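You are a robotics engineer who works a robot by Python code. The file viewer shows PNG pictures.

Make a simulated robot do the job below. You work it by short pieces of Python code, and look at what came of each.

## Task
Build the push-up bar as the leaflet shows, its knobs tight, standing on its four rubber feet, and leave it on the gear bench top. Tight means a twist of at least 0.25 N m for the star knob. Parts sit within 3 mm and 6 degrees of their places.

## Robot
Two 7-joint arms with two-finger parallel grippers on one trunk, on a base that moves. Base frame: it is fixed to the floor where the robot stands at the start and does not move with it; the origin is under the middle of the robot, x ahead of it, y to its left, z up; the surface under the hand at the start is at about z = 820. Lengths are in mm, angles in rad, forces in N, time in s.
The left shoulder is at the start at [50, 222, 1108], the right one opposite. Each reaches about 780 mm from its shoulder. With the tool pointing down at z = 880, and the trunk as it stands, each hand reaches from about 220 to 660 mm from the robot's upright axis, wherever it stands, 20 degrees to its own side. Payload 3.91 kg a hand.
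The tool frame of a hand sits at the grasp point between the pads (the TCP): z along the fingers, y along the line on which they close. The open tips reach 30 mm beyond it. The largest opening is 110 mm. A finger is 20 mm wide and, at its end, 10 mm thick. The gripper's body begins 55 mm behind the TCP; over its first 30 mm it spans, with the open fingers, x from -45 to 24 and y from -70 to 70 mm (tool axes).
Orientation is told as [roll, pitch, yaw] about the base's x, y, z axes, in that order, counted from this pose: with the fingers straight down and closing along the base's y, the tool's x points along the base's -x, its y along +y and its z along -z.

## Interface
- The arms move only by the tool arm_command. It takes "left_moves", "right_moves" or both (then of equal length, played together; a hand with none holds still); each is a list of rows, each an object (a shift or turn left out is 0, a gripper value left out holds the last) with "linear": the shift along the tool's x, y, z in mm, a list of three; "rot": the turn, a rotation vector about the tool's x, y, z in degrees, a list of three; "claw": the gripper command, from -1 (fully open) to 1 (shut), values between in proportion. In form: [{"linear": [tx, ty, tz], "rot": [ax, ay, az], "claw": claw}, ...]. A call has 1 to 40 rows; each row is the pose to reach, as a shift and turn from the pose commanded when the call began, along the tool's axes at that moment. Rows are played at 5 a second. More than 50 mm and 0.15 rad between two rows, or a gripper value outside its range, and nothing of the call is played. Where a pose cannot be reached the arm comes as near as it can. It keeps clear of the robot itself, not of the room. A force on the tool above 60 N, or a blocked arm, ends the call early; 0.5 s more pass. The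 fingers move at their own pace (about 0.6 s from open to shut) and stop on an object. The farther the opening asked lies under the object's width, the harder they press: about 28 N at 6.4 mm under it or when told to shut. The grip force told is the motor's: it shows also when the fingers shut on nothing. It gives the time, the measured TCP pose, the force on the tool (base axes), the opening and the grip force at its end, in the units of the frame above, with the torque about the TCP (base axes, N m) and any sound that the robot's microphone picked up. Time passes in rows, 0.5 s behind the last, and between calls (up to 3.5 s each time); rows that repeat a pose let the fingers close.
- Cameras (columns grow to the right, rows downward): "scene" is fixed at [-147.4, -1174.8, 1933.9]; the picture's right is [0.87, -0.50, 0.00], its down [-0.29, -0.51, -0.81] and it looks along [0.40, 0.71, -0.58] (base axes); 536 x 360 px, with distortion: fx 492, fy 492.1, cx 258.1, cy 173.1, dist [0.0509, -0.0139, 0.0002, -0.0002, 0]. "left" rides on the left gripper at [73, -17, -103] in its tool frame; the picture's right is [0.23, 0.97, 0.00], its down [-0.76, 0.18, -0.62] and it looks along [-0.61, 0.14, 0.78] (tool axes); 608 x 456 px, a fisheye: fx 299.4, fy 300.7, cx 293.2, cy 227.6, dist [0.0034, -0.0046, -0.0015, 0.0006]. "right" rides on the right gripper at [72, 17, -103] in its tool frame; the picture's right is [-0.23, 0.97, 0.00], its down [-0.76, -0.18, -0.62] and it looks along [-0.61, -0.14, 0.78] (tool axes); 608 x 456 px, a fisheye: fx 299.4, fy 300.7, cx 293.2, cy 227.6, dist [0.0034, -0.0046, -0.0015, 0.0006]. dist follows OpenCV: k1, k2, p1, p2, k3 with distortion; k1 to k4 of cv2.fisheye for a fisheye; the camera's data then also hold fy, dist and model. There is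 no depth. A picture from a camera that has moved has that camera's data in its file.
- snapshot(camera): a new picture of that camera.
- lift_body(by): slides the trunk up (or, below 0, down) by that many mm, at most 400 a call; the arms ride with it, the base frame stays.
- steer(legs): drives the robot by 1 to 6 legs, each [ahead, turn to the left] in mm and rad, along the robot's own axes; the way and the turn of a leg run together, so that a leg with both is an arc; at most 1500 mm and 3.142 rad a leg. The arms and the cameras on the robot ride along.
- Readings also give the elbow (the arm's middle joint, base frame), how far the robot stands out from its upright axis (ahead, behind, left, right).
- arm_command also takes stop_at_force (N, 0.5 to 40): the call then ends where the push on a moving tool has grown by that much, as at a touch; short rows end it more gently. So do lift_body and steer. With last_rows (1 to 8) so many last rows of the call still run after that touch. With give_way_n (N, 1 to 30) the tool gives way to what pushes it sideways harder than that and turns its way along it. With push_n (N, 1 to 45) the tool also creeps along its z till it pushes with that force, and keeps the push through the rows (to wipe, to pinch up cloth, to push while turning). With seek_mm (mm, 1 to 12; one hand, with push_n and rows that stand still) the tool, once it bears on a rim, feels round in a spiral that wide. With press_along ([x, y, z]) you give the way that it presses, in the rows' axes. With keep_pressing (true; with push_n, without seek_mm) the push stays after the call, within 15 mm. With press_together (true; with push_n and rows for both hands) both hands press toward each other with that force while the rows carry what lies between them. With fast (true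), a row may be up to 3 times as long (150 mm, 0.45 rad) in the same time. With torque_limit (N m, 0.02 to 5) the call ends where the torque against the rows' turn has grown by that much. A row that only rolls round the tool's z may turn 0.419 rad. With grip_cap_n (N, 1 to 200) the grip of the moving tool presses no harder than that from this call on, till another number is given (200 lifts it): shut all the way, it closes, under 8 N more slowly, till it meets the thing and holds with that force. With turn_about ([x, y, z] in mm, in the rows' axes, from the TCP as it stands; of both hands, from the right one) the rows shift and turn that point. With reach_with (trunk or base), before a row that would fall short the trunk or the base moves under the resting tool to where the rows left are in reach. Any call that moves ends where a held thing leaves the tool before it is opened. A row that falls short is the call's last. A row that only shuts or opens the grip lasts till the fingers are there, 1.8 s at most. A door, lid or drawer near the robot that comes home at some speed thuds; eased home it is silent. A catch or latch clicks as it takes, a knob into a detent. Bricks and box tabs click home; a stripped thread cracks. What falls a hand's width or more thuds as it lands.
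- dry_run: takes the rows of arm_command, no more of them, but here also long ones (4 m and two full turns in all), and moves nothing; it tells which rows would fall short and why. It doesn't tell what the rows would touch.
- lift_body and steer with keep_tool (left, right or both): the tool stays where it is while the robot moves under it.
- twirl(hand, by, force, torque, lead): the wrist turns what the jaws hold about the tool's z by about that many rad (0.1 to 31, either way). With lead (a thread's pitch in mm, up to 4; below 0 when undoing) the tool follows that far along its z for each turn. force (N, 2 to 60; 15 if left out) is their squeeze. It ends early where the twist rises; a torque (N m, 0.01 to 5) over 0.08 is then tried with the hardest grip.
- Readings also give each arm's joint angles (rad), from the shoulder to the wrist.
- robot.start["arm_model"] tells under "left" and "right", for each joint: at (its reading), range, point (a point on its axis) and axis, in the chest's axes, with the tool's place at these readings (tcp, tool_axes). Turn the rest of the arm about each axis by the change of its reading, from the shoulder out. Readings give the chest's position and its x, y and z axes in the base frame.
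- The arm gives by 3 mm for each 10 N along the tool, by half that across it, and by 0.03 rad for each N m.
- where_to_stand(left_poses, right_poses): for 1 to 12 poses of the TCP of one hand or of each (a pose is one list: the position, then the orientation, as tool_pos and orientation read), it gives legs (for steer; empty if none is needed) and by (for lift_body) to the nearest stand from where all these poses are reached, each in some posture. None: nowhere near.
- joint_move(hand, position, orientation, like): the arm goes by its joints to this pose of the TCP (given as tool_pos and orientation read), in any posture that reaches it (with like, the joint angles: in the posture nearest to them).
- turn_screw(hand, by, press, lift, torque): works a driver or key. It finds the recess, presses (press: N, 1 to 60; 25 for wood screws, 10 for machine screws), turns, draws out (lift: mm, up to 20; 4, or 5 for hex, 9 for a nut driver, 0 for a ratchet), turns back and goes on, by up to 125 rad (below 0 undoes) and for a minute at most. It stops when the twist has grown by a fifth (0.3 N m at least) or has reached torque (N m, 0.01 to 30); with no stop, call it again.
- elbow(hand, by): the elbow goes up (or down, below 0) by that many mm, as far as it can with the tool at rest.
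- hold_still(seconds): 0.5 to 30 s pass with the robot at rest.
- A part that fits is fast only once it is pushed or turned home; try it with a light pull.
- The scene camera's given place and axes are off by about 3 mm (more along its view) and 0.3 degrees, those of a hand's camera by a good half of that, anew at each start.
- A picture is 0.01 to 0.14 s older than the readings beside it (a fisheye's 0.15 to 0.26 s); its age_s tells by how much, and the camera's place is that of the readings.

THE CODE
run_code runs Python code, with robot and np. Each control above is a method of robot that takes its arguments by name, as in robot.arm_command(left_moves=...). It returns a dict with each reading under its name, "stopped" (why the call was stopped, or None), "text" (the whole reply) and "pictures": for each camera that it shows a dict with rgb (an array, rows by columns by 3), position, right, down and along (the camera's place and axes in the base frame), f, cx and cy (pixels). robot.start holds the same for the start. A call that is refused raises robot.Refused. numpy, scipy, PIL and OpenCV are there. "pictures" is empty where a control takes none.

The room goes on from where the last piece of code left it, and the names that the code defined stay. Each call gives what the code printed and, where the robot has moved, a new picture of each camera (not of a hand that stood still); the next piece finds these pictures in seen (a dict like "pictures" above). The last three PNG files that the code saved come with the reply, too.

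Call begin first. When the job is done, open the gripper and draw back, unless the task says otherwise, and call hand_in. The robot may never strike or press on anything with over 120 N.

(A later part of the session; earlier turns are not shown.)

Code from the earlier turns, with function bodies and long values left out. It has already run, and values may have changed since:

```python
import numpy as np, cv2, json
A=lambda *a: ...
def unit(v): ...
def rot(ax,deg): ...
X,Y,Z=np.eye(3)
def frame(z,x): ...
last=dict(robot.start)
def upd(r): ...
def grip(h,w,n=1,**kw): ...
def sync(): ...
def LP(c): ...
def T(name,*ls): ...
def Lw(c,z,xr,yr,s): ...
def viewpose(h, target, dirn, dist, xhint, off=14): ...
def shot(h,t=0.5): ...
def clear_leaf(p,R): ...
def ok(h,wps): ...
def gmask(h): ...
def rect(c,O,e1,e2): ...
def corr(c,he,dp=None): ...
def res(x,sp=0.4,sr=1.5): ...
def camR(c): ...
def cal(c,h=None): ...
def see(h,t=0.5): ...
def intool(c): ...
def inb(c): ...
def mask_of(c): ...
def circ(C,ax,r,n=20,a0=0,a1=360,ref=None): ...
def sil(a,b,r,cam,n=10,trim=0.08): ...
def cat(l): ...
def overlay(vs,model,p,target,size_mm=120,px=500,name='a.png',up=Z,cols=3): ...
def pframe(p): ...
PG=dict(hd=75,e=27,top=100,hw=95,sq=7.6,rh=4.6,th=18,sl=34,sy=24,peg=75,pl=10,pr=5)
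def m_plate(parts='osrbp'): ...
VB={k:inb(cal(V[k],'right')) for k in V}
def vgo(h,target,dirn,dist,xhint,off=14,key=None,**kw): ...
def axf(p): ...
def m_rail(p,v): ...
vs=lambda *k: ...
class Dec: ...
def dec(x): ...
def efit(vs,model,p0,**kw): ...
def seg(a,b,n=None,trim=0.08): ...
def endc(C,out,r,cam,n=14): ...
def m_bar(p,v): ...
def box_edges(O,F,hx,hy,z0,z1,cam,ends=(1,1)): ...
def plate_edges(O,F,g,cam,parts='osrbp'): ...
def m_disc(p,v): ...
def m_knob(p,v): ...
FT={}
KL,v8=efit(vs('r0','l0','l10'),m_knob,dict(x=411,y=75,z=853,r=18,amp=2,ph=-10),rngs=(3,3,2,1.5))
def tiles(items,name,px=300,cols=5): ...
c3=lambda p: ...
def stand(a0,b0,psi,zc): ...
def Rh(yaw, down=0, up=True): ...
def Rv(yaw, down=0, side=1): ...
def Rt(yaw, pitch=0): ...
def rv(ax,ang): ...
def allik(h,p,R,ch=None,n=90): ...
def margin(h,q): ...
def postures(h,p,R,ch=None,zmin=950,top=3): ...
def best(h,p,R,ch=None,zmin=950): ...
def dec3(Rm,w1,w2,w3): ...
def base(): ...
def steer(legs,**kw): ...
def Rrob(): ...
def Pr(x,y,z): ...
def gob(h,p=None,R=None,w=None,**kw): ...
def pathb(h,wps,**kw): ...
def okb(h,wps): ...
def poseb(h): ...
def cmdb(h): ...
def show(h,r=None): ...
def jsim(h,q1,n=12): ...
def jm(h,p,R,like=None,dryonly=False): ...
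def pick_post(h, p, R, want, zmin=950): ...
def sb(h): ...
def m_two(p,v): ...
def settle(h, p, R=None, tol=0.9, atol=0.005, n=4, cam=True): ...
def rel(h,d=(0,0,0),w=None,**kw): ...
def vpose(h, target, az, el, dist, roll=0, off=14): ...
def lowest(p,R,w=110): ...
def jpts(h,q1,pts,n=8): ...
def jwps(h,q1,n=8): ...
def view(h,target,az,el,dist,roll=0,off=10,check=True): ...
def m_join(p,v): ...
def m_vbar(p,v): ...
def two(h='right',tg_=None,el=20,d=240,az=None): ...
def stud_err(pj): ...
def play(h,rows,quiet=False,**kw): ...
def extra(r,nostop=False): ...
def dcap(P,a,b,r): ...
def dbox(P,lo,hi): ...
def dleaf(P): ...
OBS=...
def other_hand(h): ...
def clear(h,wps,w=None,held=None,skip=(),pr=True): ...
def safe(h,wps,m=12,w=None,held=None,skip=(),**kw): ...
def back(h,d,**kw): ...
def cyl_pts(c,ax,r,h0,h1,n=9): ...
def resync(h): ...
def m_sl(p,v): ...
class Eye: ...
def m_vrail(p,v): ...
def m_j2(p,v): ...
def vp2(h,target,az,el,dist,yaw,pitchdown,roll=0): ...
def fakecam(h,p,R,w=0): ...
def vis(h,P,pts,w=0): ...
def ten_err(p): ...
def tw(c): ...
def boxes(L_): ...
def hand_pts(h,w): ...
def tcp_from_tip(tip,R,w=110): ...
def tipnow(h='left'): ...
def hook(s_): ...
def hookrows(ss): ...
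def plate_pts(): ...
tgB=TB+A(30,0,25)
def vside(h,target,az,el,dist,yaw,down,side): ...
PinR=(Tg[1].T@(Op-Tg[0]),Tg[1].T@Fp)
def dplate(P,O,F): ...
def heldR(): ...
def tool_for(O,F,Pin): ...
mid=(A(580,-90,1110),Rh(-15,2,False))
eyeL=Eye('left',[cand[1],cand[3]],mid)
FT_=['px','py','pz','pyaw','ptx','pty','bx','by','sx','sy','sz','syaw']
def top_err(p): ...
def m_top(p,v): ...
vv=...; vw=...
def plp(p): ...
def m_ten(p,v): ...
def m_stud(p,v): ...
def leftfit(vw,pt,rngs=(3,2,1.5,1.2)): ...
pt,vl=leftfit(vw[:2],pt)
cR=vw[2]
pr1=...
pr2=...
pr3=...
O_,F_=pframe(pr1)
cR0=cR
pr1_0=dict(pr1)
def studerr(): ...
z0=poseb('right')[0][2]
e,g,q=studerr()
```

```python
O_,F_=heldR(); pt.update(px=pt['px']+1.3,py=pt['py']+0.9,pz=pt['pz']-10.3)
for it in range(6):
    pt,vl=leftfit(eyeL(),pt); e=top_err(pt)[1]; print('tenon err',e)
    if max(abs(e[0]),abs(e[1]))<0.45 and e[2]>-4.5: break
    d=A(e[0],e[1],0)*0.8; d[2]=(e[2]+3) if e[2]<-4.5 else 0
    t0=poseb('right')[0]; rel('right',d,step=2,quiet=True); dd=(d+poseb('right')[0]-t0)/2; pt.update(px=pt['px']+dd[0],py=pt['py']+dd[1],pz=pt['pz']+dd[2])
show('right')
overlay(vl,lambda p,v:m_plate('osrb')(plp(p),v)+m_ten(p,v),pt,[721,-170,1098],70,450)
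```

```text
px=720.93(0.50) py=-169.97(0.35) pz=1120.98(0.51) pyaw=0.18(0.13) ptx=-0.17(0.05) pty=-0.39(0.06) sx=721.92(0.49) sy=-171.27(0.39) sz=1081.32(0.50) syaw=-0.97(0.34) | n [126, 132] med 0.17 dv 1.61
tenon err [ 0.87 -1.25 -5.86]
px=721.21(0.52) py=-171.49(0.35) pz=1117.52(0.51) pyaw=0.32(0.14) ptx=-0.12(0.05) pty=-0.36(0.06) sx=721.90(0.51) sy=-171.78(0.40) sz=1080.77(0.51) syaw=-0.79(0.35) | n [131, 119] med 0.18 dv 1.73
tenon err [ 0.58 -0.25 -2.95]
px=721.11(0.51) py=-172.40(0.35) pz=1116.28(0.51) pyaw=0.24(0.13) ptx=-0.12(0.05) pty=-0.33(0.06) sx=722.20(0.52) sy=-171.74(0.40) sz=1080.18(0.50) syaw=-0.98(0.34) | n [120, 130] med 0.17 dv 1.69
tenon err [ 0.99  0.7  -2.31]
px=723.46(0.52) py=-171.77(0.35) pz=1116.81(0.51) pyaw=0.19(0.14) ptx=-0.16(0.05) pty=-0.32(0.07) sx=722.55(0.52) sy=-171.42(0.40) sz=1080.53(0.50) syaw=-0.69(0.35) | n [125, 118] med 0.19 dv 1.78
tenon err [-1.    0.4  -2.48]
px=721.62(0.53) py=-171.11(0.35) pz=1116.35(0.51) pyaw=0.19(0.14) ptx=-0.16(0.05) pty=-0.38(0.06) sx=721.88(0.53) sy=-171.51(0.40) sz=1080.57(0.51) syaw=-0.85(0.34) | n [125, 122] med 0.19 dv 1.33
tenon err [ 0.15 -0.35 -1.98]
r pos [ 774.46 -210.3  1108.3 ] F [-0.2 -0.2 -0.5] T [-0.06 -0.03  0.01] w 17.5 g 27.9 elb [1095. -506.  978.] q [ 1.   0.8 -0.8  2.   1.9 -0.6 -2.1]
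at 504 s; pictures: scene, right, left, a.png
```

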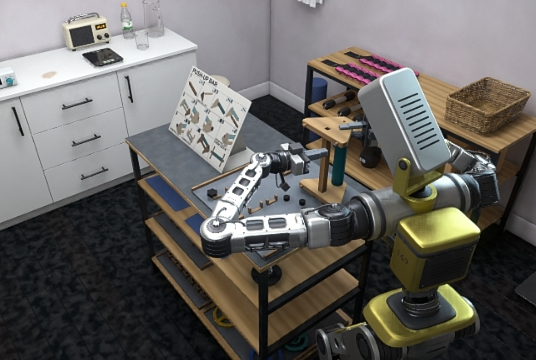

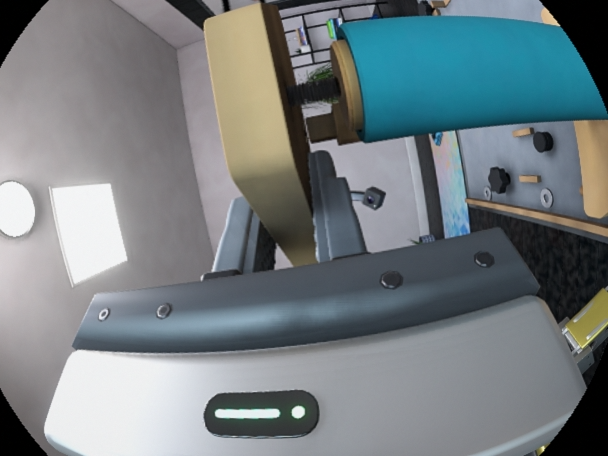

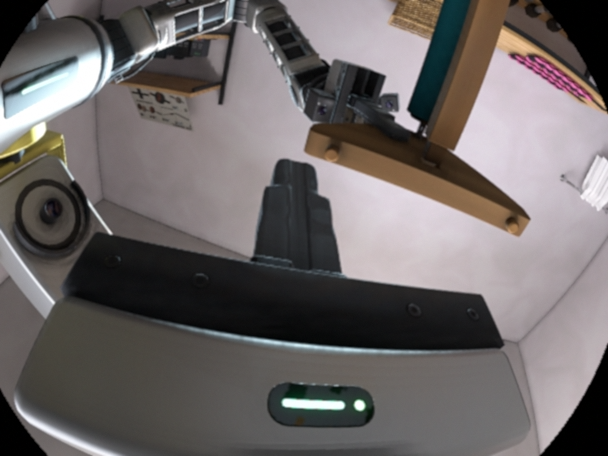

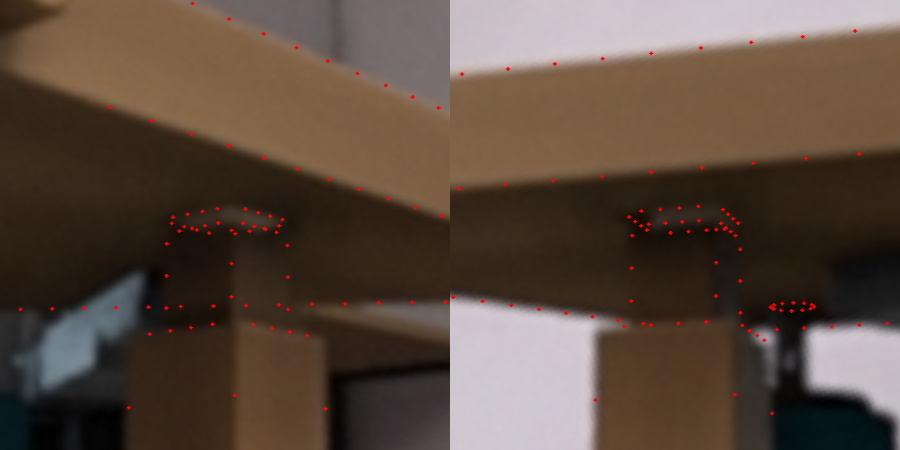

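```python
z0=poseb('right')[0][2]
rel('right',(0,0,-22),step=1,stop_at_force=3)
dz=z0-poseb('right')[0][2]; print('went',dz)
pt.update(pz=pt['pz']-dz,tl=0 if dz>5 else 16.4)
pt,vl=leftfit(eyeL(),pt); print('gap',pt['pz']-17.4-pt['sz'],top_err(pt)[1])
overlay(vl,lambda p,v:m_plate('osrb')(plp(p),v)+m_ten(p,v),pt,[745,-170,1088],170,500)
```

```text
[stopped in row 22 (right hand): the force on the tool changed by as much as; 3.5 mm short]
r pos [ 773.62 -209.79 1089.9 ] F [-1.5  0.3 -0.6] T [ 0.   -0.04  0.01] w 17.5 g 28.1 elb [1095. -514.  965.] q [ 0.9  0.7 -0.8  2.   1.9 -0.6 -2.2]
went 18.399999999999864
px=723.51(0.60) py=-172.66(0.40) pz=1099.54(0.51) pyaw=0.27(0.13) ptx=0.14(0.05) pty=-0.28(0.07) sx=720.51(0.59) sy=-171.72(0.48) sz=1080.93(0.51) syaw=-0.33(0.36) | n [115, 99] med 0.22 dv 1.58
gap 1.2163791735436007 [-3.09  0.89 15.18]
at 513 s; pictures: scene, right, left, a.png
```

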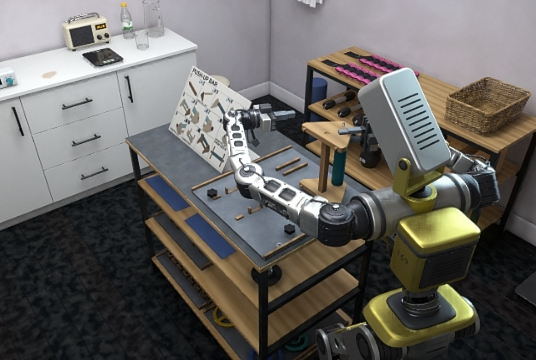

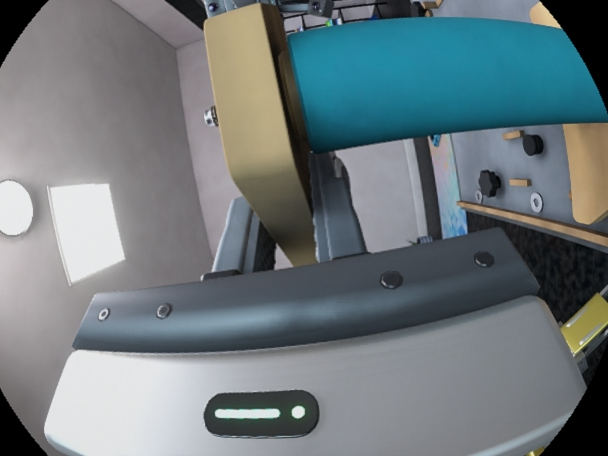

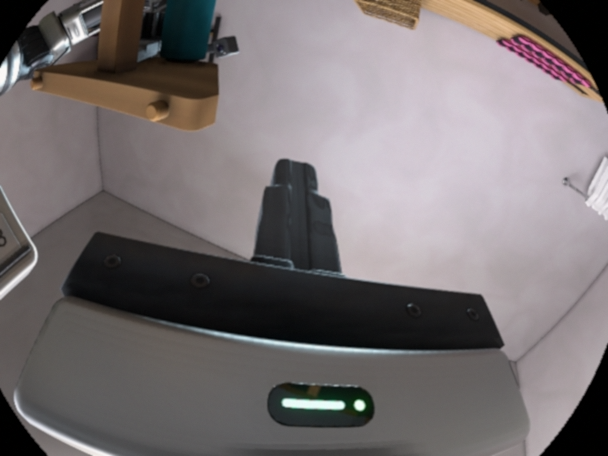

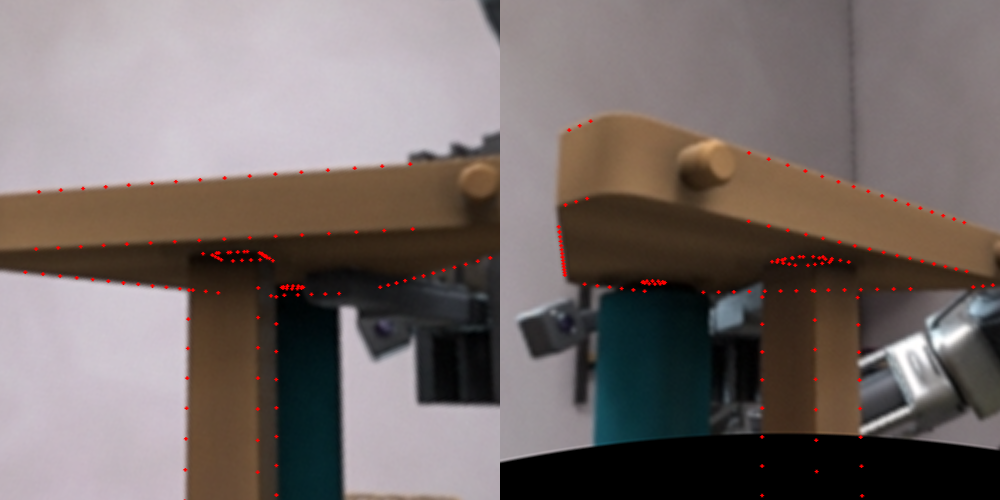

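```python
rel('right',(0,0,-1.5),step=0.5,stop_at_force=3)
grip('right',22); grip('right',36); back('right',85,step=8)
OBS.pop('held'); OB=A(720.5,-171,1098.3)
OBS['top']=lambda P:dplate(P,OB,np.eye(3))
safe('left',[mid,((560,-120,1150),Rh(-10,20,False))])
a0,b0,_=base()
for psi,zc in((72,1108),(90,1108),(100,1108),(110,1108)):
    ch=stand(a0,b0,psi,zc); print(psi)
    for h,p,R,nm in[('right',(447,-267,859),Rt(90),'w1'),('right',(447,-267,859),Rt(270),'w1b'),('right',(601,-264,859),Rt(90),'w2'),('right',(509,-242,868),Rt(120),'kR'),('right',(796,-171,1140),Rt(120),'top'),('left',(447,-267,859),Rt(270),'w1')]:
        print('  ',h,nm,best(h,p,R,ch)[:90])
```

```text
r pos [ 773.77 -210.21 1089.8 ] F [0.2 0.7 2.5] T [ 0.06 -0.03  0.03] w 17.5 g 28.2 elb [1095. -514.  965.] q [ 0.9  0.7 -0.8  2.   1.9 -0.6 -2.2]
r pos [ 773.25 -209.54 1088.  ] F [ 0.9  0.5 -0.6] T [0.   0.   0.04] w 21.6 g 0.0 elb [1092. -514.  965.] q [ 0.9  0.7 -0.8  2.   1.9 -0.6 -2.2]
r pos [ 773.14 -209.62 1088.  ] F [-0.4 -0.7  0.4] T [-0.   -0.01  0.06] w 35.8 g 0.1 elb [1093. -515.  962.] q [ 0.9  0.7 -0.8  2.   1.9 -0.6 -2.2]
r pos [ 847.75 -251.68 1088.5 ] F [-0.2 -0.4  0.7] T [-0.02  0.01  0.02] w 35.8 g 0.1 elb [1117. -581.  960.] q [ 0.7  0.9 -0.5  2.1  2.2 -0.7 -2.4]
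  clear {'top': 16}
l pos [ 557.87 -120.96 1149.2 ] F [-0.  -0.1 -0.5] T [-0.01 -0.01  0.  ] w 0.0 g 22.1 elb [ 212. -301. 1109.] q [ 1.7  1.2 -1.3  1.6 -0.5  1.2  2.2]
72
   right w1 NONE
   right w1b NONE
   right w2 [m0.23 q1 1.4 q5 -1.8 q6 1.6 q7 -1.8 ez1049] [m0.23 q1 1.4 q5 1.4 q6 -1.6 q7 1.3 ez1049]
   right kR NONE
   right top [m0.39 q1 2.3 q5 2.4 q6 -1.6 q7 -0.0 ez1302] [m0.06 q1 2.5 q5 -0.4 q6 1.5 q7 2.9 ez1330] [
   left w1 [m0.11 q1 -1.0 q5 -1.7 q6 1.3 q7 1.4 ez1141] [m0.11 q1 -1.0 q5 1.4 q6 -1.3 q7 -1.8 ez1141]
90
   right w1 [m0.07 q1 1.4 q5 -1.8 q6 1.6 q7 -1.6 ez1052] [m0.07 q1 1.4 q5 1.4 q6 -1.6 q7 1.5 ez1052]
   right w1b [m0.07 q1 1.4 q5 -1.8 q6 1.6 q7 1.5 ez1052] [m0.07 q1 1.4 q5 1.4 q6 -1.6 q7 -1.6 ez1052]
   right w2 [m0.59 q1 1.5 q5 -1.6 q6 1.4 q7 -1.5 ez1095] [m0.59 q1 1.5 q5 1.5 q6 -1.4 q7 1.6 ez1095]
   right kR [m0.28 q1 1.4 q5 -1.7 q6 1.6 q7 -2.2 ez1062] [m0.28 q1 1.4 q5 1.4 q6 -1.6 q7 1.0 ez1062]
   right top [m0.40 q1 2.4 q5 2.3 q6 -1.6 q7 0.2 ez1306] [m0.21 q1 2.2 q5 -1.1 q6 1.8 q7 -2.8 ez1256] [
   left w1 [m0.37 q1 1.2 q5 -1.8 q6 1.6 q7 1.2 ez1040] [m0.37 q1 1.9 q5 1.5 q6 -1.2 q7 -1.9 ez1157] [
100
   right w1 [m0.29 q1 1.4 q5 -1.7 q6 1.6 q7 -1.5 ez1057] [m0.29 q1 1.4 q5 1.4 q6 -1.6 q7 1.7 ez1057]
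   right w1b [m0.29 q1 1.4 q5 -1.7 q6 1.6 q7 1.7 ez1057] [m0.29 q1 1.4 q5 1.4 q6 -1.6 q7 -1.5 ez1057]
   right w2 [m0.58 q1 1.6 q5 -1.6 q6 1.3 q7 -1.4 ez1115] [m0.58 q1 1.7 q5 1.6 q6 -1.2 q7 1.7 ez1145]
   right kR [m0.50 q1 1.5 q5 -1.7 q6 1.5 q7 -2.0 ez1081] [m0.50 q1 1.5 q5 1.5 q6 -1.5 q7 1.1 ez1081]
   right top [m0.33 q1 2.5 q5 2.2 q6 -1.7 q7 0.4 ez1288] [m0.25 q1 2.4 q5 -1.0 q6 1.8 q7 -2.7 ez1265] [
   left w1 [m0.53 q1 1.6 q5 -1.6 q6 1.3 q7 1.2 ez1122] [m0.53 q1 1.7 q5 1.6 q6 -1.3 q7 -2.0 ez1137]
110
   right w1 [m0.51 q1 1.5 q5 -1.7 q6 1.5 q7 -1.3 ez1076] [m0.51 q1 1.5 q5 1.5 q6 -1.5 q7 1.8 ez1076]
   right w1b [m0.51 q1 1.5 q5 -1.7 q6 1.5 q7 1.8 ez1076] [m0.51 q1 1.5 q5 1.5 q6 -1.5 q7 -1.3 ez1076]
   right w2 [m0.42 q1 1.4 q5 -1.7 q6 1.5 q7 -1.3 ez1067] [m0.42 q1 1.5 q5 1.4 q6 -1.5 q7 1.8 ez1084]
   right kR [m0.69 q1 1.7 q5 -1.5 q6 1.3 q7 -1.9 ez1129] [m0.69 q1 1.7 q5 1.6 q6 -1.3 q7 1.3 ez1129]
   right top [m0.32 q1 -0.3 q5 2.3 q6 -1.7 q7 0.4 ez1293] [m0.26 q1 -0.4 q5 -1.0 q6 1.7 q7 -2.7 ez1269]
   left w1 [m0.68 q1 1.7 q5 -1.5 q6 1.3 q7 1.1 ez1132] [m0.68 q1 1.7 q5 1.6 q6 -1.3 q7 -2.1 ez1132]
at 520 s; pictures: scene, right, left
```

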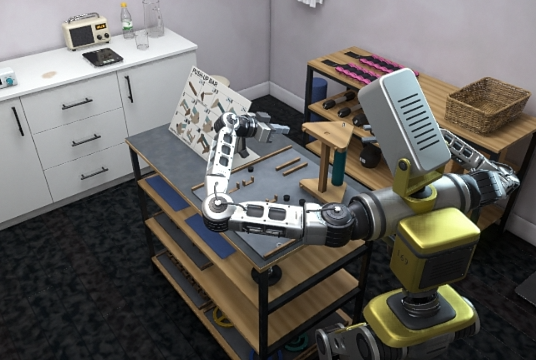

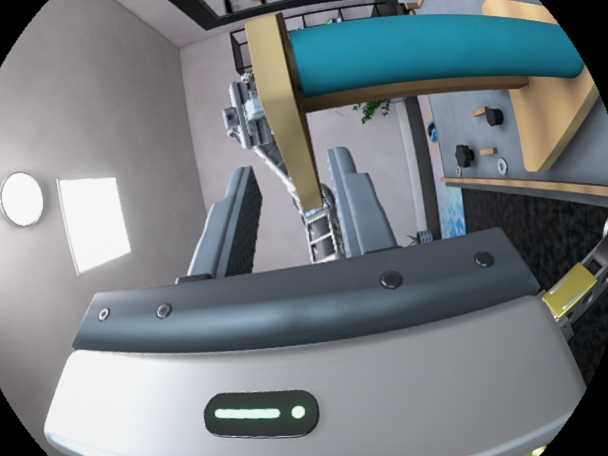

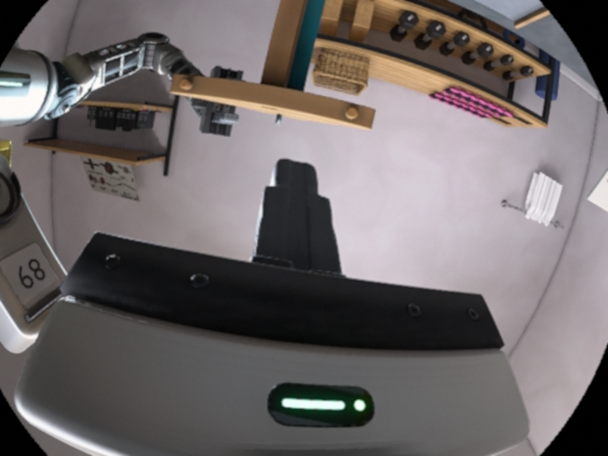

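```python
safe('right',[((960,-330,1130),Rv(150,10,-1))])
print(best('left',(412,74,868),Rt(90,12)),'\n',best('left',(616,110,858),Rt(75,30)),'\n',best('left',(640,-30,868),Rt(60,12)),'\n',best('left',(560,-20,858),Rt(75,30)))
ql=pick_post('left',(480,-120,1080),Rt(80,15),[1.9,None,None,None,1.9,-1.3,0.8]); jpts('left',ql,[(0,0,30),(100,0,-103)])
```

```text
clear {'bar': 54, 'top': 43}
r pos [ 960.27 -330.23 1130.7 ] F [ 0.2  0.7 -0.2] T [-0.04 -0.02 -0.02] w 35.8 g 0.0 elb [1138. -671. 1011.] q [ 0.4  1.2  0.1  2.   2.5 -1.1 -2.4]
[m0.77 q1 1.6 q5 1.6 q6 -1.2 q7 0.5 ez1094] [m0.38 q1 1.2 q5 -0.8 q6 -1.6 q7 -0.4 ez995] [m0.35 q1 1.8 q5 1.2 q6 1.1 q7 2.6 ez1136] 
 [m0.81 q1 1.4 q5 1.2 q6 -1.0 q7 0.6 ez1054] [m0.46 q1 1.6 q5 -1.6 q6 0.8 q7 -2.5 ez1095] [m0.41 q1 1.0 q5 -0.0 q6 -1.3 q7 0.0 ez956] 
 [m0.76 q1 1.6 q5 1.5 q6 -1.2 q7 0.6 ez1105] [m0.47 q1 1.6 q5 -1.6 q6 1.2 q7 -2.5 ez1105] 
 [m0.79 q1 1.5 q5 1.1 q6 -1.1 q7 1.1 ez1082] [m0.78 q1 1.5 q5 -2.1 q6 1.1 q7 -2.1 ez1082] [m0.04 q1 -1.1 q5 1.3 q6 -0.7 q7 1.3 ez1186]
  post [ 2.43  1.03 -2.05  1.88  1.84 -1.55  0.89] m 0.46 elb [ 230. -318. 1213.]
   [ 559. -123. 1148.] [ 587. -127. 1138.] [ 430. -100. 1089.] elb [ 212. -301. 1109.]
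   [ 592. -105. 1230.] [ 622. -105. 1231.] [ 493.  -98. 1126.] elb [ 216. -298. 1122.]
   [ 596.  -66. 1286.] [ 624.  -59. 1294.] [ 530.  -90. 1161.] elb [ 220. -296. 1136.]
   [ 584.  -19. 1296.] [ 608.   -3. 1305.] [ 543.  -82. 1174.] elb [ 223. -297. 1151.]
   [ 566.   15. 1259.] [ 585.   38. 1261.] [ 539.  -88. 1163.] elb [ 226. -299. 1167.]
   [ 545.   12. 1192.] [ 558.   37. 1182.] [ 522. -120. 1140.] elb [ 228. -303. 1182.]
   [ 517.  -36. 1122.] [ 525.  -17. 1100.] [ 494. -177. 1131.] elb [ 229. -310. 1198.]
   [ 480. -120. 1080.] [ 481. -112. 1051.] [ 459. -241. 1154.] elb [ 230. -318. 1213.]
at 521 s; pictures: scene, right
```

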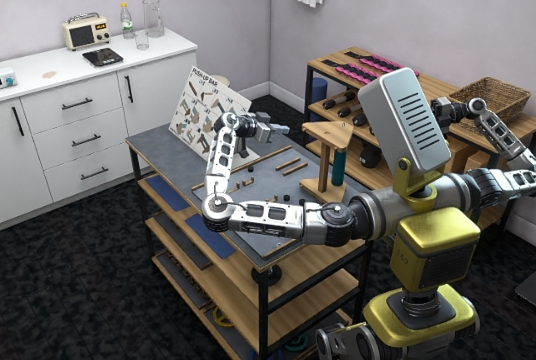

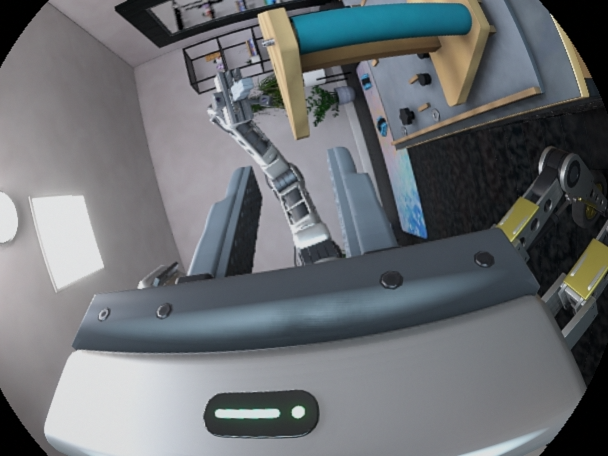

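```python
def jgo(h,p,R,q):
    try: jm(h,p,R,q)
    except robot.Refused as ex:
        print('refused',ex); w=jwps(h,q); w[-1]=(np.array(p,float),R); assert okb(h,w); pathb(h,w,astep=0.1)
jgo('left',(480,-120,1080),Rt(80,15),ql)
grip('left',56)
Rkn=Rt(54,12); KLc=c3(KL)
safe('left',[(KLc-Rkn[:,2]*120,Rkn)]); c1=sb('left')
gob('left',KLc-Rkn[:,2]*70,Rkn); c2=sb('left')
KL.update(z=851.5,r=17.4,amp=1.8)
KL,vv=efit([c1,c2,VB['r0'],VB['l0']],m_knob,KL,rngs=(3,2,1.5))
overlay(vv[:2],m_knob,KL,c3(KL),90,450)
```

```text
l pos [ 480.61 -120.3  1079.9 ] F [-0.7  0.1  0. ] T [-0.02  0.    0.  ] w 0.0 g 21.6 elb [ 230. -315. 1207.] q [ 2.4  1.  -2.   1.9  1.8 -1.6  0.9]
l pos [ 480.78 -120.53 1080.2 ] F [ 0.3 -0.   0.1] T [0. 0. 0.] w 56.1 g 0.1 elb [ 230. -315. 1207.] q [ 2.4  1.  -2.   1.9  1.8 -1.6  0.9]
  clear {}
l pos [399.25  51.41 965.7 ] F [-0.1  0.   0.5] T [ 0.04 -0.02 -0.02] w 56.1 g 0.0 elb [ 281. -251. 1154.] q [ 1.9  0.9 -2.   1.   1.9 -1.3 -0.2]
l pos [403.77  59.09 921.3 ] F [-0.8  0.3  0.2] T [ 0.01 -0.    0.02] w 56.1 g 0.0 elb [ 287. -241. 1139.] q [ 1.8  0.9 -2.   1.   1.9 -1.2 -0.2]
x=413.25(0.26) y=73.58(0.30) z=850.57(0.52) r=17.40(0.06) amp=1.86(0.05) ph=-5.98(0.30) | n [35, 36, 35, 33] med 0.15 dv 0.81
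at 530 s; pictures: scene, left, a.png
```

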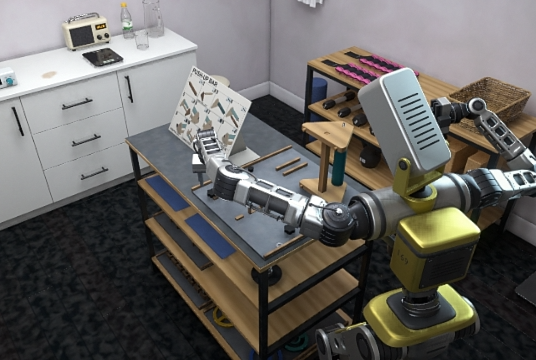

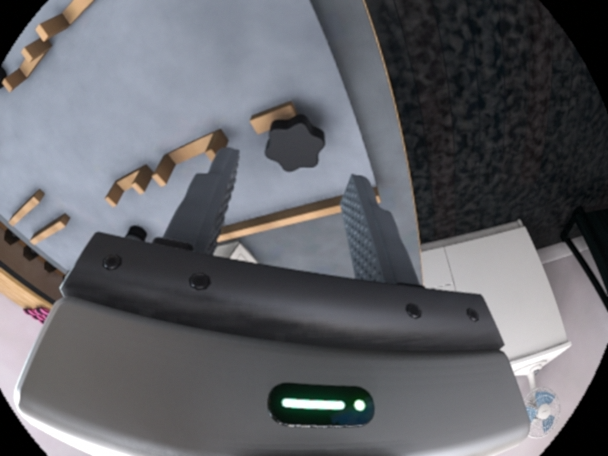

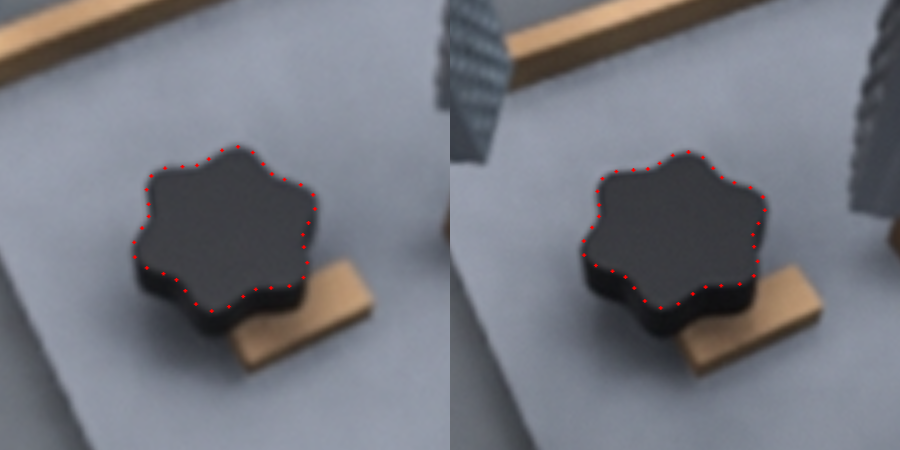

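```python
def pick(h,P,R,wopen,pre=28,f=4):
    gob(h,P-R[:,2]*pre,R,w=wopen,step=15,quiet=True); settle(h,P-R[:,2]*pre,R,tol=1.0,n=3)
    rel(h,R[:,2]*pre,step=4,stop_at_force=f,quiet=True); c=sb(h); print('  at',c['T'][0]-P)
    grip(h,0,2); return c
def place(h,P,R,wopen,up=40):
    gob(h,P+A(0,0,8),R,step=12,quiet=True); rel(h,(0,0,-13),step=1.2,stop_at_force=3)
    grip(h,last[h+'_grip_width']+5,quiet=True); grip(h,wopen,quiet=True); back(h,up,step=10,quiet=True)
Pk=A(KL['x'],KL['y'],846)-Rkn[:,2]*24
pick('left',Pk,Rkn,50)
rel('left',(0,0,70),step=10)
Pk2=A(620,-20,846)-Rkn[:,2]*24
clear('left',[(Pk2+A(0,0,70),Rkn),(Pk2,Rkn)])
safe('left',[(Pk2+A(0,0,70),Rkn)],m=10)
place('left',Pk2,Rkn,50,60)
c1=sb('left'); KL2,vv=efit([c1],m_knob,dict(KL,x=620,y=-20),free=['x','y','ph'],rngs=(4,3,2,1.5),shift=0)
Rf=Rt(75,30); F4=A(616.7,117.5,842.5)
safe('left',[(F4-Rf[:,2]*95,Rf)],skip=('knobL',)); c2=sb('left')
FT[3],vv=efit([c2,VB['l2'],VB['l10']],m_disc,dict(FT[3],H=13),rngs=(3,2,1.5))
overlay(vv[:1],m_disc,FT[3],c3(FT[3]),90,400)
```

```text
settle left 3 err [-1.49 -1.08  1.04] mrad [ 0.7 -0.2 -1.4]
  at [ 1.05  1.66 -0.6 ]
l pos [411.07  71.05 868.6 ] F [ 0.4  0.6 -0.1] T [-0.03  0.    0.02] w 34.4 g 27.8 elb [ 309. -232. 1112.] q [ 1.7  0.8 -2.1  0.9  2.  -1.1 -0.3]
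l pos [410.58  69.6  938.2 ] F [-0.1  0.3 -0.8] T [ 0.01 -0.    0.01] w 34.4 g 28.5 elb [ 303. -236. 1137.] q [ 1.8  0.8 -2.   0.9  1.9 -1.3 -0.3]
  clear {'bench': 10, 'plateR': 51, 'cradles': 48, 'feet': 47, 'knobL': 53, 'railsL': 58, 'top': 10}
  clear {'cradles': 48, 'knobL': 53, 'top': 10}
l pos [617.25 -27.12 938.6 ] F [ 0.1 -0.1 -0.9] T [-0.02 -0.01  0.01] w 34.4 g 28.5 elb [ 365. -229. 1178.] q [ 2.   0.6 -2.1  1.4  1.9 -1.2  0.4]
  [stopped in row 10 (left hand): the force on the tool changed by as much as ; 3.9 mm short]
l pos [616.57 -23.81 868.3 ] F [-0.   0.4 -0.2] T [0.03 0.01 0.03] w 34.4 g 27.7 elb [ 373. -215. 1146.] q [ 1.8  0.6 -2.1  1.4  1.8 -1.   0.4]
x=619.54(0.08) y=-22.14(0.08) ph=-5.82(0.46) | n [35] med 0.14 dv 0.0
  clear {'bench': 65, 'plateR': 64, 'cradles': 40, 'feet': 58, 'top': 24}
l pos [605.31  69.62 924.  ] F [0.4 0.  0.3] T [0.04 0.   0.  ] w 49.8 g 0.1 elb [ 381. -218. 1158.] q [ 1.9  0.5 -2.1  1.2  1.6 -0.9  0.8]
x=617.38(0.40) y=117.76(0.31) z=842.20(0.45) r=11.52(0.08) H=12.38(0.19) | n [26, 27, 28] med 0.21 dv 1.3
at 551 s; pictures: scene, left, a.png
```

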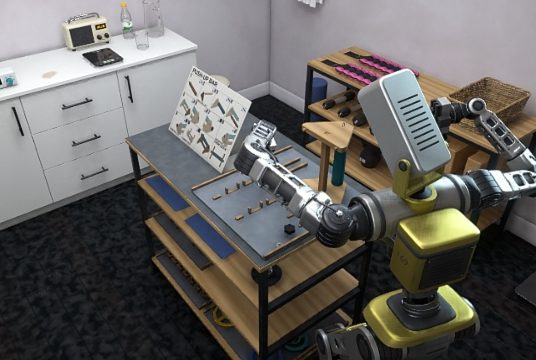

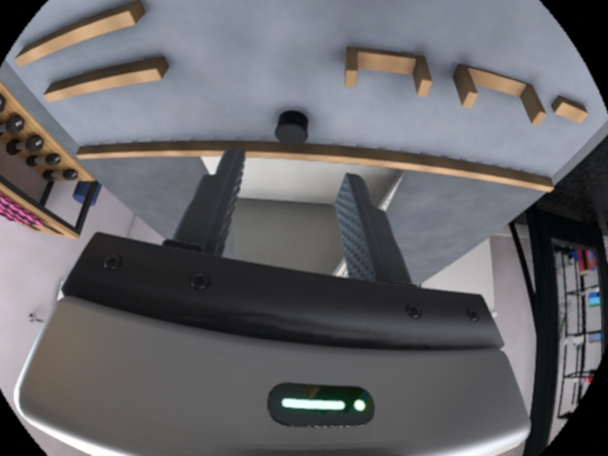

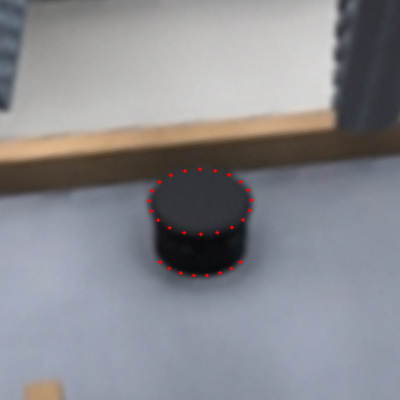

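```python
OBS['knobL']=lambda P:dbox(P,(600,-42,828),(640,-2,852))
Rf=Rt(87,30); Pf=A(617.4,116.5,840)-Rf[:,2]*25.5
clear('left',[(Pf-Rf[:,2]*28,Rf),(Pf,Rf)],w=36); print(okb('left',[(Pf-Rf[:,2]*28,Rf),(Pf,Rf)]))
pick('left',Pf,Rf,36)
rel('left',(0,0,60),step=10)
Pf2=A(545,-133,840)-Rf[:,2]*25.5
safe('left',[((560,0,930),Rf),(Pf2+A(0,0,60),Rf)],m=10)
clear('left',[(Pf2,Rf)],w=36)
place('left',Pf2,Rf,36,70)
c2=sb('left'); FT[3],vv=efit([c2],m_disc,dict(FT[3],x=545,y=-132),free=['x','y'],rngs=(4,3,2,1.5),shift=0)
safe('left',[((430,-150,1060),Rt(80,15))])
```

```text
clear {'bench': 3, 'leaf': 58, 'plateR': 64, 'cradles': 32, 'feet': 4, 'knobL': 36, 'railsL': 54, 'top': 41}
True
  settle left 0 err [-0.81  0.16  0.34] mrad [1.7 1.1 0. ]
  at [-0.   -1.06  1.29]
l pos [617.72 102.29 862.3 ] F [-0.6 -0.9 -0.9] T [-0.01 -0.02 -0.01] w 22.2 g 28.0 elb [ 437. -207. 1107.] q [ 1.7  0.3 -2.1  0.9  1.5 -0.9  0.9]
l pos [615.67 104.37 925.  ] F [ 0.1 -0.4  0.3] T [ 0.03 -0.    0.  ] w 22.2 g 28.3 elb [ 429. -209. 1142.] q [ 1.8  0.4 -2.1  0.9  1.6 -1.   0.9]
  clear {'bench': 63, 'leaf': 60, 'cradles': 36, 'feet': 48, 'knobL': 50, 'top': 45}
l pos [ 544.62 -149.19  922.3 ] F [-0.4  0.3 -0.3] T [-0.02  0.    0.03] w 22.2 g 27.8 elb [ 267. -272. 1176.] q [ 2.1  0.9 -2.2  2.3  1.2 -1.3  1.7]
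  clear {'bench': 3, 'rim': 47, 'cradles': 31, 'feet': 28}
  [stopped in row 9 (left hand): the force on the tool changed by as much as w; 6.0 mm short]
l pos [ 546.41 -145.49  862.7 ] F [-0.3 -0.7  0.1] T [-0.01  0.02  0.  ] w 22.2 g 27.9 elb [ 272. -250. 1139.] q [ 1.9  0.9 -2.2  2.2  0.9 -1.2  1.8]
x=546.13(0.11) y=-131.57(0.11) | n [28] med 0.13 dv 0.0
  clear {'feet': 69}
l pos [ 432.53 -148.85 1060.4 ] F [-0.8  0.   0. ] T [-0.   -0.02  0.  ] w 36.3 g 0.1 elb [ 188. -342. 1158.] q [ 2.3  1.3 -1.9  2.   1.8 -1.7  0.9]
at 569 s; pictures: scene, left
```

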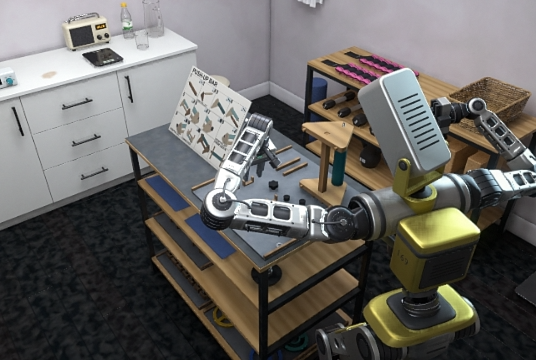

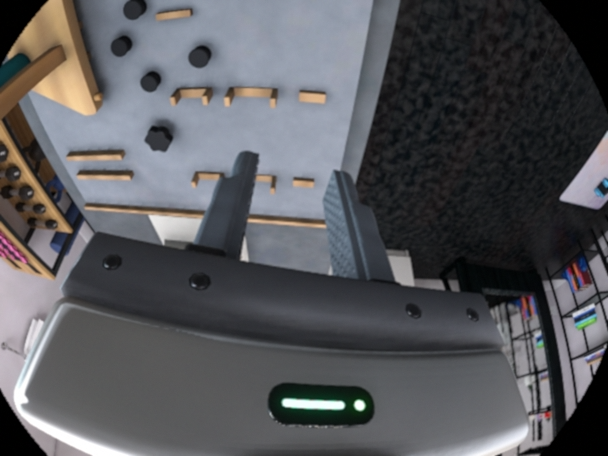

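```python
OBS['feet']=boxes([((a_-12,b_-12,828),(a_+12,b_+12,844)) for a_,b_ in((613,-103),(642,-155),(613,-197),(546,-132))])
for psi,zc in((72,1200),(80,1200),(85,1200),(85,1160)):
    ch=stand(a0,b0,psi,zc); print(psi,zc)
    for h,p,R,nm in[('left',(447,-267,859),Rt(90),'w1'),('left',(601,-264,859),Rt(90),'w2'),('left',(509,-242,868),Rt(108),'kR'),('left',(796,-171,1135),Rt(30),'top'),('left',(796,-171,1165),Rt(30),'top+')]:
        print('  ',h,nm,best(h,p,R,ch)[:90])
```

```text
72 1200
   left w1 [m0.25 q1 0.0 q5 -2.2 q6 1.6 q7 -2.0 ez1049] [m0.25 q1 0.1 q5 1.0 q6 -1.6 q7 1.2 ez1063] [
   left w2 [m0.44 q1 1.1 q5 -2.0 q6 1.4 q7 -1.5 ez1097] [m0.44 q1 1.3 q5 1.2 q6 -1.3 q7 1.8 ez1142]
   left kR [m0.35 q1 0.6 q5 -2.1 q6 1.6 q7 -1.5 ez1060] [m0.35 q1 1.0 q5 1.1 q6 -1.4 q7 1.7 ez1120] [
   left top [m0.46 q1 2.0 q5 2.1 q6 -1.5 q7 0.3 ez1322] [m0.24 q1 1.8 q5 -1.4 q6 1.8 q7 -2.8 ez1265]
   left top+ [m0.43 q1 2.1 q5 2.1 q6 -1.6 q7 0.3 ez1342] [m0.21 q1 1.9 q5 -1.3 q6 1.8 q7 -2.8 ez1290]
80 1200
   left w1 [m0.35 q1 0.4 q5 -2.2 q6 1.6 q7 -2.0 ez1045] [m0.35 q1 0.9 q5 1.1 q6 -1.4 q7 1.2 ez1104] [
   left w2 [m0.56 q1 1.2 q5 -2.0 q6 1.4 q7 -1.5 ez1099] [m0.56 q1 1.3 q5 1.2 q6 -1.3 q7 1.6 ez1128]
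   left kR [m0.47 q1 1.2 q5 -2.0 q6 1.4 q7 -1.4 ez1120] [m0.47 q1 1.1 q5 1.1 q6 -1.4 q7 1.7 ez1105]
   left top [m0.25 q1 1.9 q5 1.8 q6 -1.7 q7 0.2 ez1283] [m0.11 q1 1.7 q5 -1.6 q6 1.8 q7 -2.9 ez1252] [
   left top+ [m0.23 q1 1.9 q5 1.8 q6 -1.8 q7 0.2 ez1296] [m0.08 q1 1.8 q5 -1.5 q6 1.9 q7 -2.9 ez1268] [
85 1200
   left w1 [m0.42 q1 0.9 q5 -2.1 q6 1.4 q7 -1.9 ez1094] [m0.42 q1 1.4 q5 1.2 q6 -1.2 q7 1.3 ez1169] [
   left w2 [m0.64 q1 1.3 q5 -1.9 q6 1.3 q7 -1.5 ez1134] [m0.64 q1 1.3 q5 1.3 q6 -1.3 q7 1.6 ez1134]
   left kR [m0.54 q1 1.2 q5 -2.0 q6 1.4 q7 -1.5 ez1111] [m0.54 q1 1.2 q5 1.2 q6 -1.4 q7 1.6 ez1111]
   left top [m0.10 q1 1.9 q5 1.8 q6 -1.7 q7 0.1 ez1277] [m0.00 q1 1.7 q5 -1.6 q6 1.8 q7 -3.0 ez1252]
   left top+ [m0.07 q1 1.9 q5 1.9 q6 -1.8 q7 0.1 ez1295]
85 1160
   left w1 [m0.35 q1 1.0 q5 -2.0 q6 1.5 q7 -1.9 ez1073] [m0.35 q1 1.6 q5 1.3 q6 -1.2 q7 1.3 ez1154] [
   left w2 [m0.57 q1 1.4 q5 -1.8 q6 1.4 q7 -1.5 ez1106] [m0.57 q1 1.4 q5 1.4 q6 -1.3 q7 1.6 ez1121]
   left kR [m0.48 q1 1.4 q5 -1.8 q6 1.4 q7 -1.4 ez1125] [m0.48 q1 1.4 q5 1.3 q6 -1.4 q7 1.7 ez1109]
   left top [m0.05 q1 2.0 q5 1.9 q6 -1.8 q7 0.1 ez1263]
   left top+ NONE
at 569 s; pictures: none, as the robot has not moved
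```

```python
r=upd(robot.lift_body(by=92)); sync(); extra(r); print(last['chest position'])
resync('left')
Rw=Rt(90); W1c=A(447,-267,830.5)
safe('left',[((450,-230,1000),Rw)],w=40); grip('left',40); c1=sb('left')
safe('left',[((447,-267,930),Rw)]); c2=sb('left')
safe('left',[((447,-267,890),Rw)]); c3_=sb('left')
W1,vv=efit([c1,c2,c3_,VB['l2'],VB['r7']],m_disc,dict(x=447,y=-267,z=830.5,r=12,ri=4.4),rngs=(4,3,2,1.5))
overlay(vv[:3],m_disc,W1,c3(W1),60,450)
```

```text
[701.4, -531.9, 1180.1]
  resync left [ 0.57  0.49 -0.15] [ 1.1 -0.1 -0.7]
  clear {}
l pos [ 449.4  -228.58  998.6 ] F [1.1 0.4 0.1] T [-0.01 -0.02 -0.05] w 36.3 g 0.0 elb [ 188. -338. 1220.] q [ 2.1  1.3 -2.1  2.3  1.6 -1.5  1.3]
l pos [ 449.42 -228.49  998.7 ] F [ 0.2 -0.4 -0.5] T [-0.01  0.01 -0.01] w 40.1 g 0.1 elb [ 188. -338. 1220.] q [ 2.1  1.3 -2.1  2.3  1.6 -1.5  1.3]
  clear {'rim': 59}
l pos [ 448.76 -267.73  928.7 ] F [ 0.   0.1 -0.3] T [ 0.    0.03 -0.03] w 40.1 g 0.0 elb [ 181. -338. 1194.] q [ 1.9  1.4 -2.2  2.4  1.4 -1.3  1.4]
  clear {'bench': 32, 'rim': 19}
l pos [ 447.86 -267.61  890.2 ] F [ 0.3 -0.4  1. ] T [0.01 0.01 0.02] w 40.1 g 0.1 elb [ 186. -332. 1183.] q [ 1.8  1.3 -2.2  2.4  1.3 -1.2  1.4]
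x=447.38(0.21) y=-267.43(0.24) z=829.10(0.43) r=11.88(0.05) ri=4.81(0.05) | n [30, 28, 26, 27, 30] med 0.23 dv 0.55
at 577 s; pictures: scene, right, left, a.png
```

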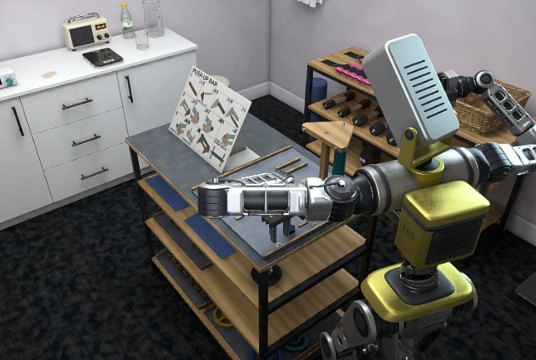

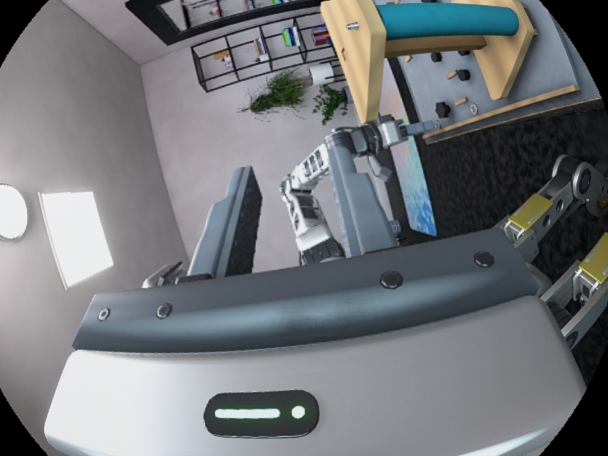

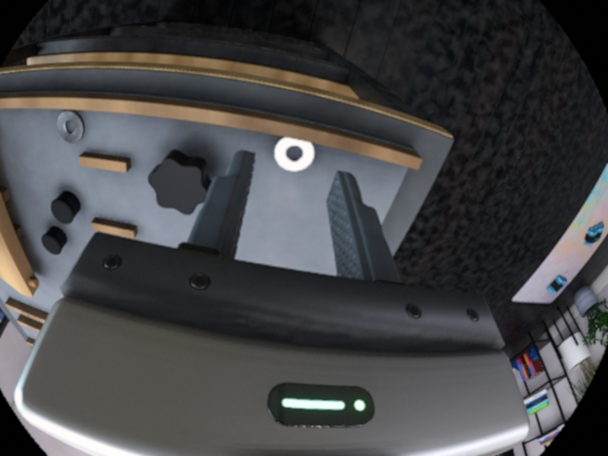

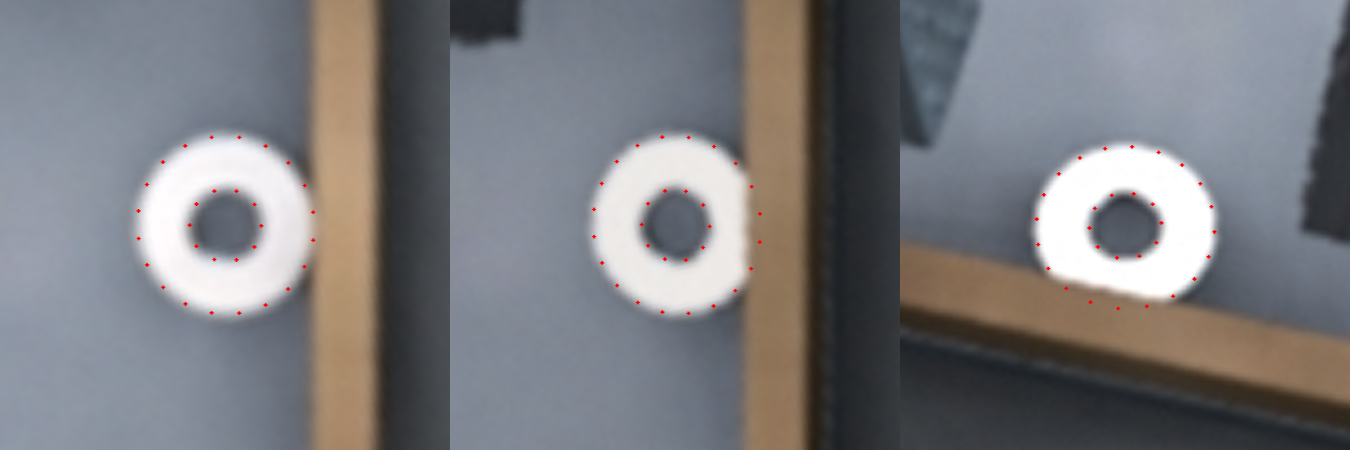

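```python
grip('left',32)
gob('left',(447.4,-267.0,868),Rw,step=6,quiet=True); settle('left',(447.4,-267.0,868),Rw,tol=0.9)
rel('left',(0,0,-14),step=1,stop_at_force=3)
c=sb('left'); print(c['T'][0],last['left_mean force'])
grip('left',0,2); print(last['left_mean force'])
c=sb('left'); TW=c['T']; print(TW[0],last['left_mean force'])
rel('left',(0,0,30),step=4)
c=sb('left'); show('left'); g=intool(c)
wi,_=efit([g],m_disc,dict(x=0,y=0,z=28,r=11.9,ri=4.7),free=['x','y'],rngs=(4,3,2,1.5),shift=0)
overlay([g],m_disc,wi,[0,0,28],60,500,up=-X)
```

```text
l pos [ 448.27 -267.56  890.7 ] F [-0.1  0.5 -0.1] T [-0.04  0.03 -0.04] w 32.0 g 0.1 elb [ 186. -332. 1183.] q [ 1.8  1.3 -2.2  2.4  1.3 -1.2  1.4]
  settle left 4 err [ 0.19  0.3  -1.3 ] mrad [-5.1  1.2 -2.3]
  [stopped in row 12 (left hand): the force on the tool changed by as much as ; 4.4 mm short]
l pos [ 447.62 -267.18  859.6 ] F [-0.7 -0.5 -0.4] T [0.01 0.02 0.01] w 32.1 g 0.0 elb [ 189. -325. 1162.] q [ 1.7  1.3 -2.2  2.4  1.2 -1.2  1.4]
[ 447.31 -267.34  859.25] [-0.14, -0.1, -0.16]
l pos [ 448.01 -267.23  858.8 ] F [-0.1  0.1 -0.4] T [-0.01  0.    0.01] w 21.6 g 27.9 elb [ 189. -325. 1162.] q [ 1.7  1.3 -2.2  2.3  1.2 -1.2  1.4]
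[0.0, -0.09, 0.3]
[ 447.32 -267.34  859.25] [-0.26, -0.39, 0.14]
l pos [ 447.02 -267.91  889.9 ] F [-0.1 -0.4  0.7] T [-0.02 -0.02  0.01] w 21.6 g 27.9 elb [ 180. -337. 1167.] q [ 1.8  1.4 -2.1  2.4  1.3 -1.3  1.4]
l pos [ 447.16 -267.62  889.8 ] F [-0.9 -0.3 -0.1] T [ 0.02  0.01 -0.01] w 21.6 g 28.2 elb [ 181. -340. 1165.] q [ 1.7  1.4 -2.1  2.4  1.3 -1.3  1.4]
x=0.00(30.00) y=0.00(30.00) | n [0] med nan dv 0.0
at 591 s; pictures: scene, left, a.png
```

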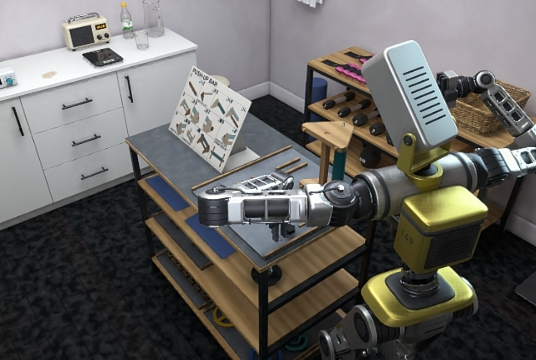

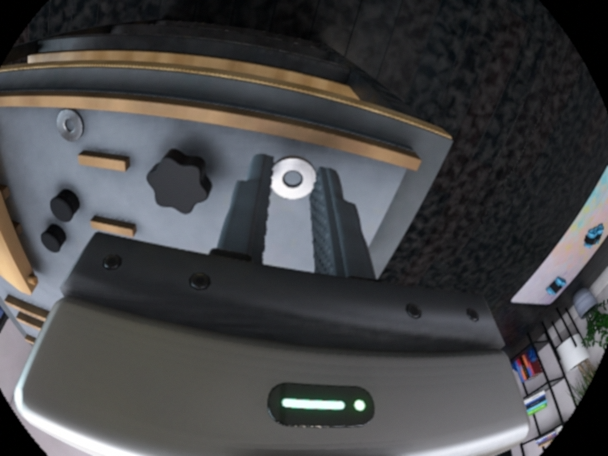

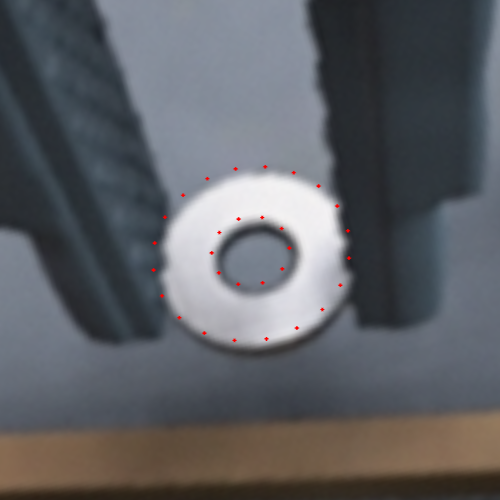

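```python
def intool(c):
    p,R=c['T']; g=dict(c); g['position']=R.T@(c['position']-p); g['T']=(np.zeros(3),np.eye(3))
    for k in('right','down','along'): g[k]=R.T@c[k]
    return g
c.pop('mask',None); g=intool(c)
wi,_=efit([g],m_disc,dict(x=1,y=0,z=28,r=11.9,ri=4.7),free=['x','y','r','ri'],rngs=(3,2,1.5),shift=0)
ST=A(796.6,-171,1098.3); Rt30=Rt(30)
safe('left',[((470,-230,1050),Rw),((600,-190,1175),Rt(50)),(ST+A(0,0,75),Rt30)],m=12)
c1=sb('left')
resync('right')
for az in(150,190,120):
    P=vp2('right',ST+A(0,0,15),az,12,230,az if az<160 else 170,8); print(az,P[0].round(),vis('right',P,[ST,ST+A(-76,0,0),ST+A(0,0,40)],36),best('right',*P)); clear('right',[P]); print(okb('right',[P]))
```

```text
x=1.04(0.06) y=-0.75(0.08) r=11.63(0.07) ri=5.03(0.07) | n [21] med 0.14 dv 0.0
  clear {'bench': 42, 'rim': 30, 'bar': 30, 'rail': 44, 'top': 45}
l pos [ 798.16 -172.23 1171.8 ] F [-0.9  0.9 -0.9] T [ 0.02  0.01 -0.05] w 21.6 g 28.2 elb [ 531. -252. 1289.] q [ 2.   0.  -1.6  1.   1.9 -1.8  0.3]
  resync right [ 1.13 -0.99 -0.56] [-0.6 -0.8 -1.3]
150 [ 903. -213. 1218.] [-1, -1, 34] [m0.74 q1 1.9 q5 -0.1 q6 0.7 q7 1.9 ez1215] [m0.74 q1 1.0 q5 2.1 q6 -1.1 q7 -0.6 ez1067] [m0.42 q1 0.9 q5 -1.2 q6 1.2 q7 2.6 ez1037]
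  clear {'other': 4}
True
190 [ 911.  -96. 1218.] [-1, -1, 18] [m0.47 q1 1.8 q5 0.0 q6 1.5 q7 1.7 ez1215] [m0.39 q1 1.5 q5 2.4 q6 -1.6 q7 -1.3 ez1164] [m0.23 q1 1.9 q5 -2.6 q6 -1.6 q7 -1.6 ez1250]
  clear {'other': 32}
True
120 [ 868. -260. 1218.] [-1, -1, 34] [m0.13 q1 -0.1 q5 2.0 q6 0.4 q7 0.1 ez1378] [m0.13 q1 -0.6 q5 -2.4 q6 0.2 q7 -2.0 ez1254] [m0.13 q1 -0.4 q5 0.5 q6 -0.2 q7 1.5 ez1271]
  clear {'other': 12}
True
at 597 s; pictures: scene, left
```

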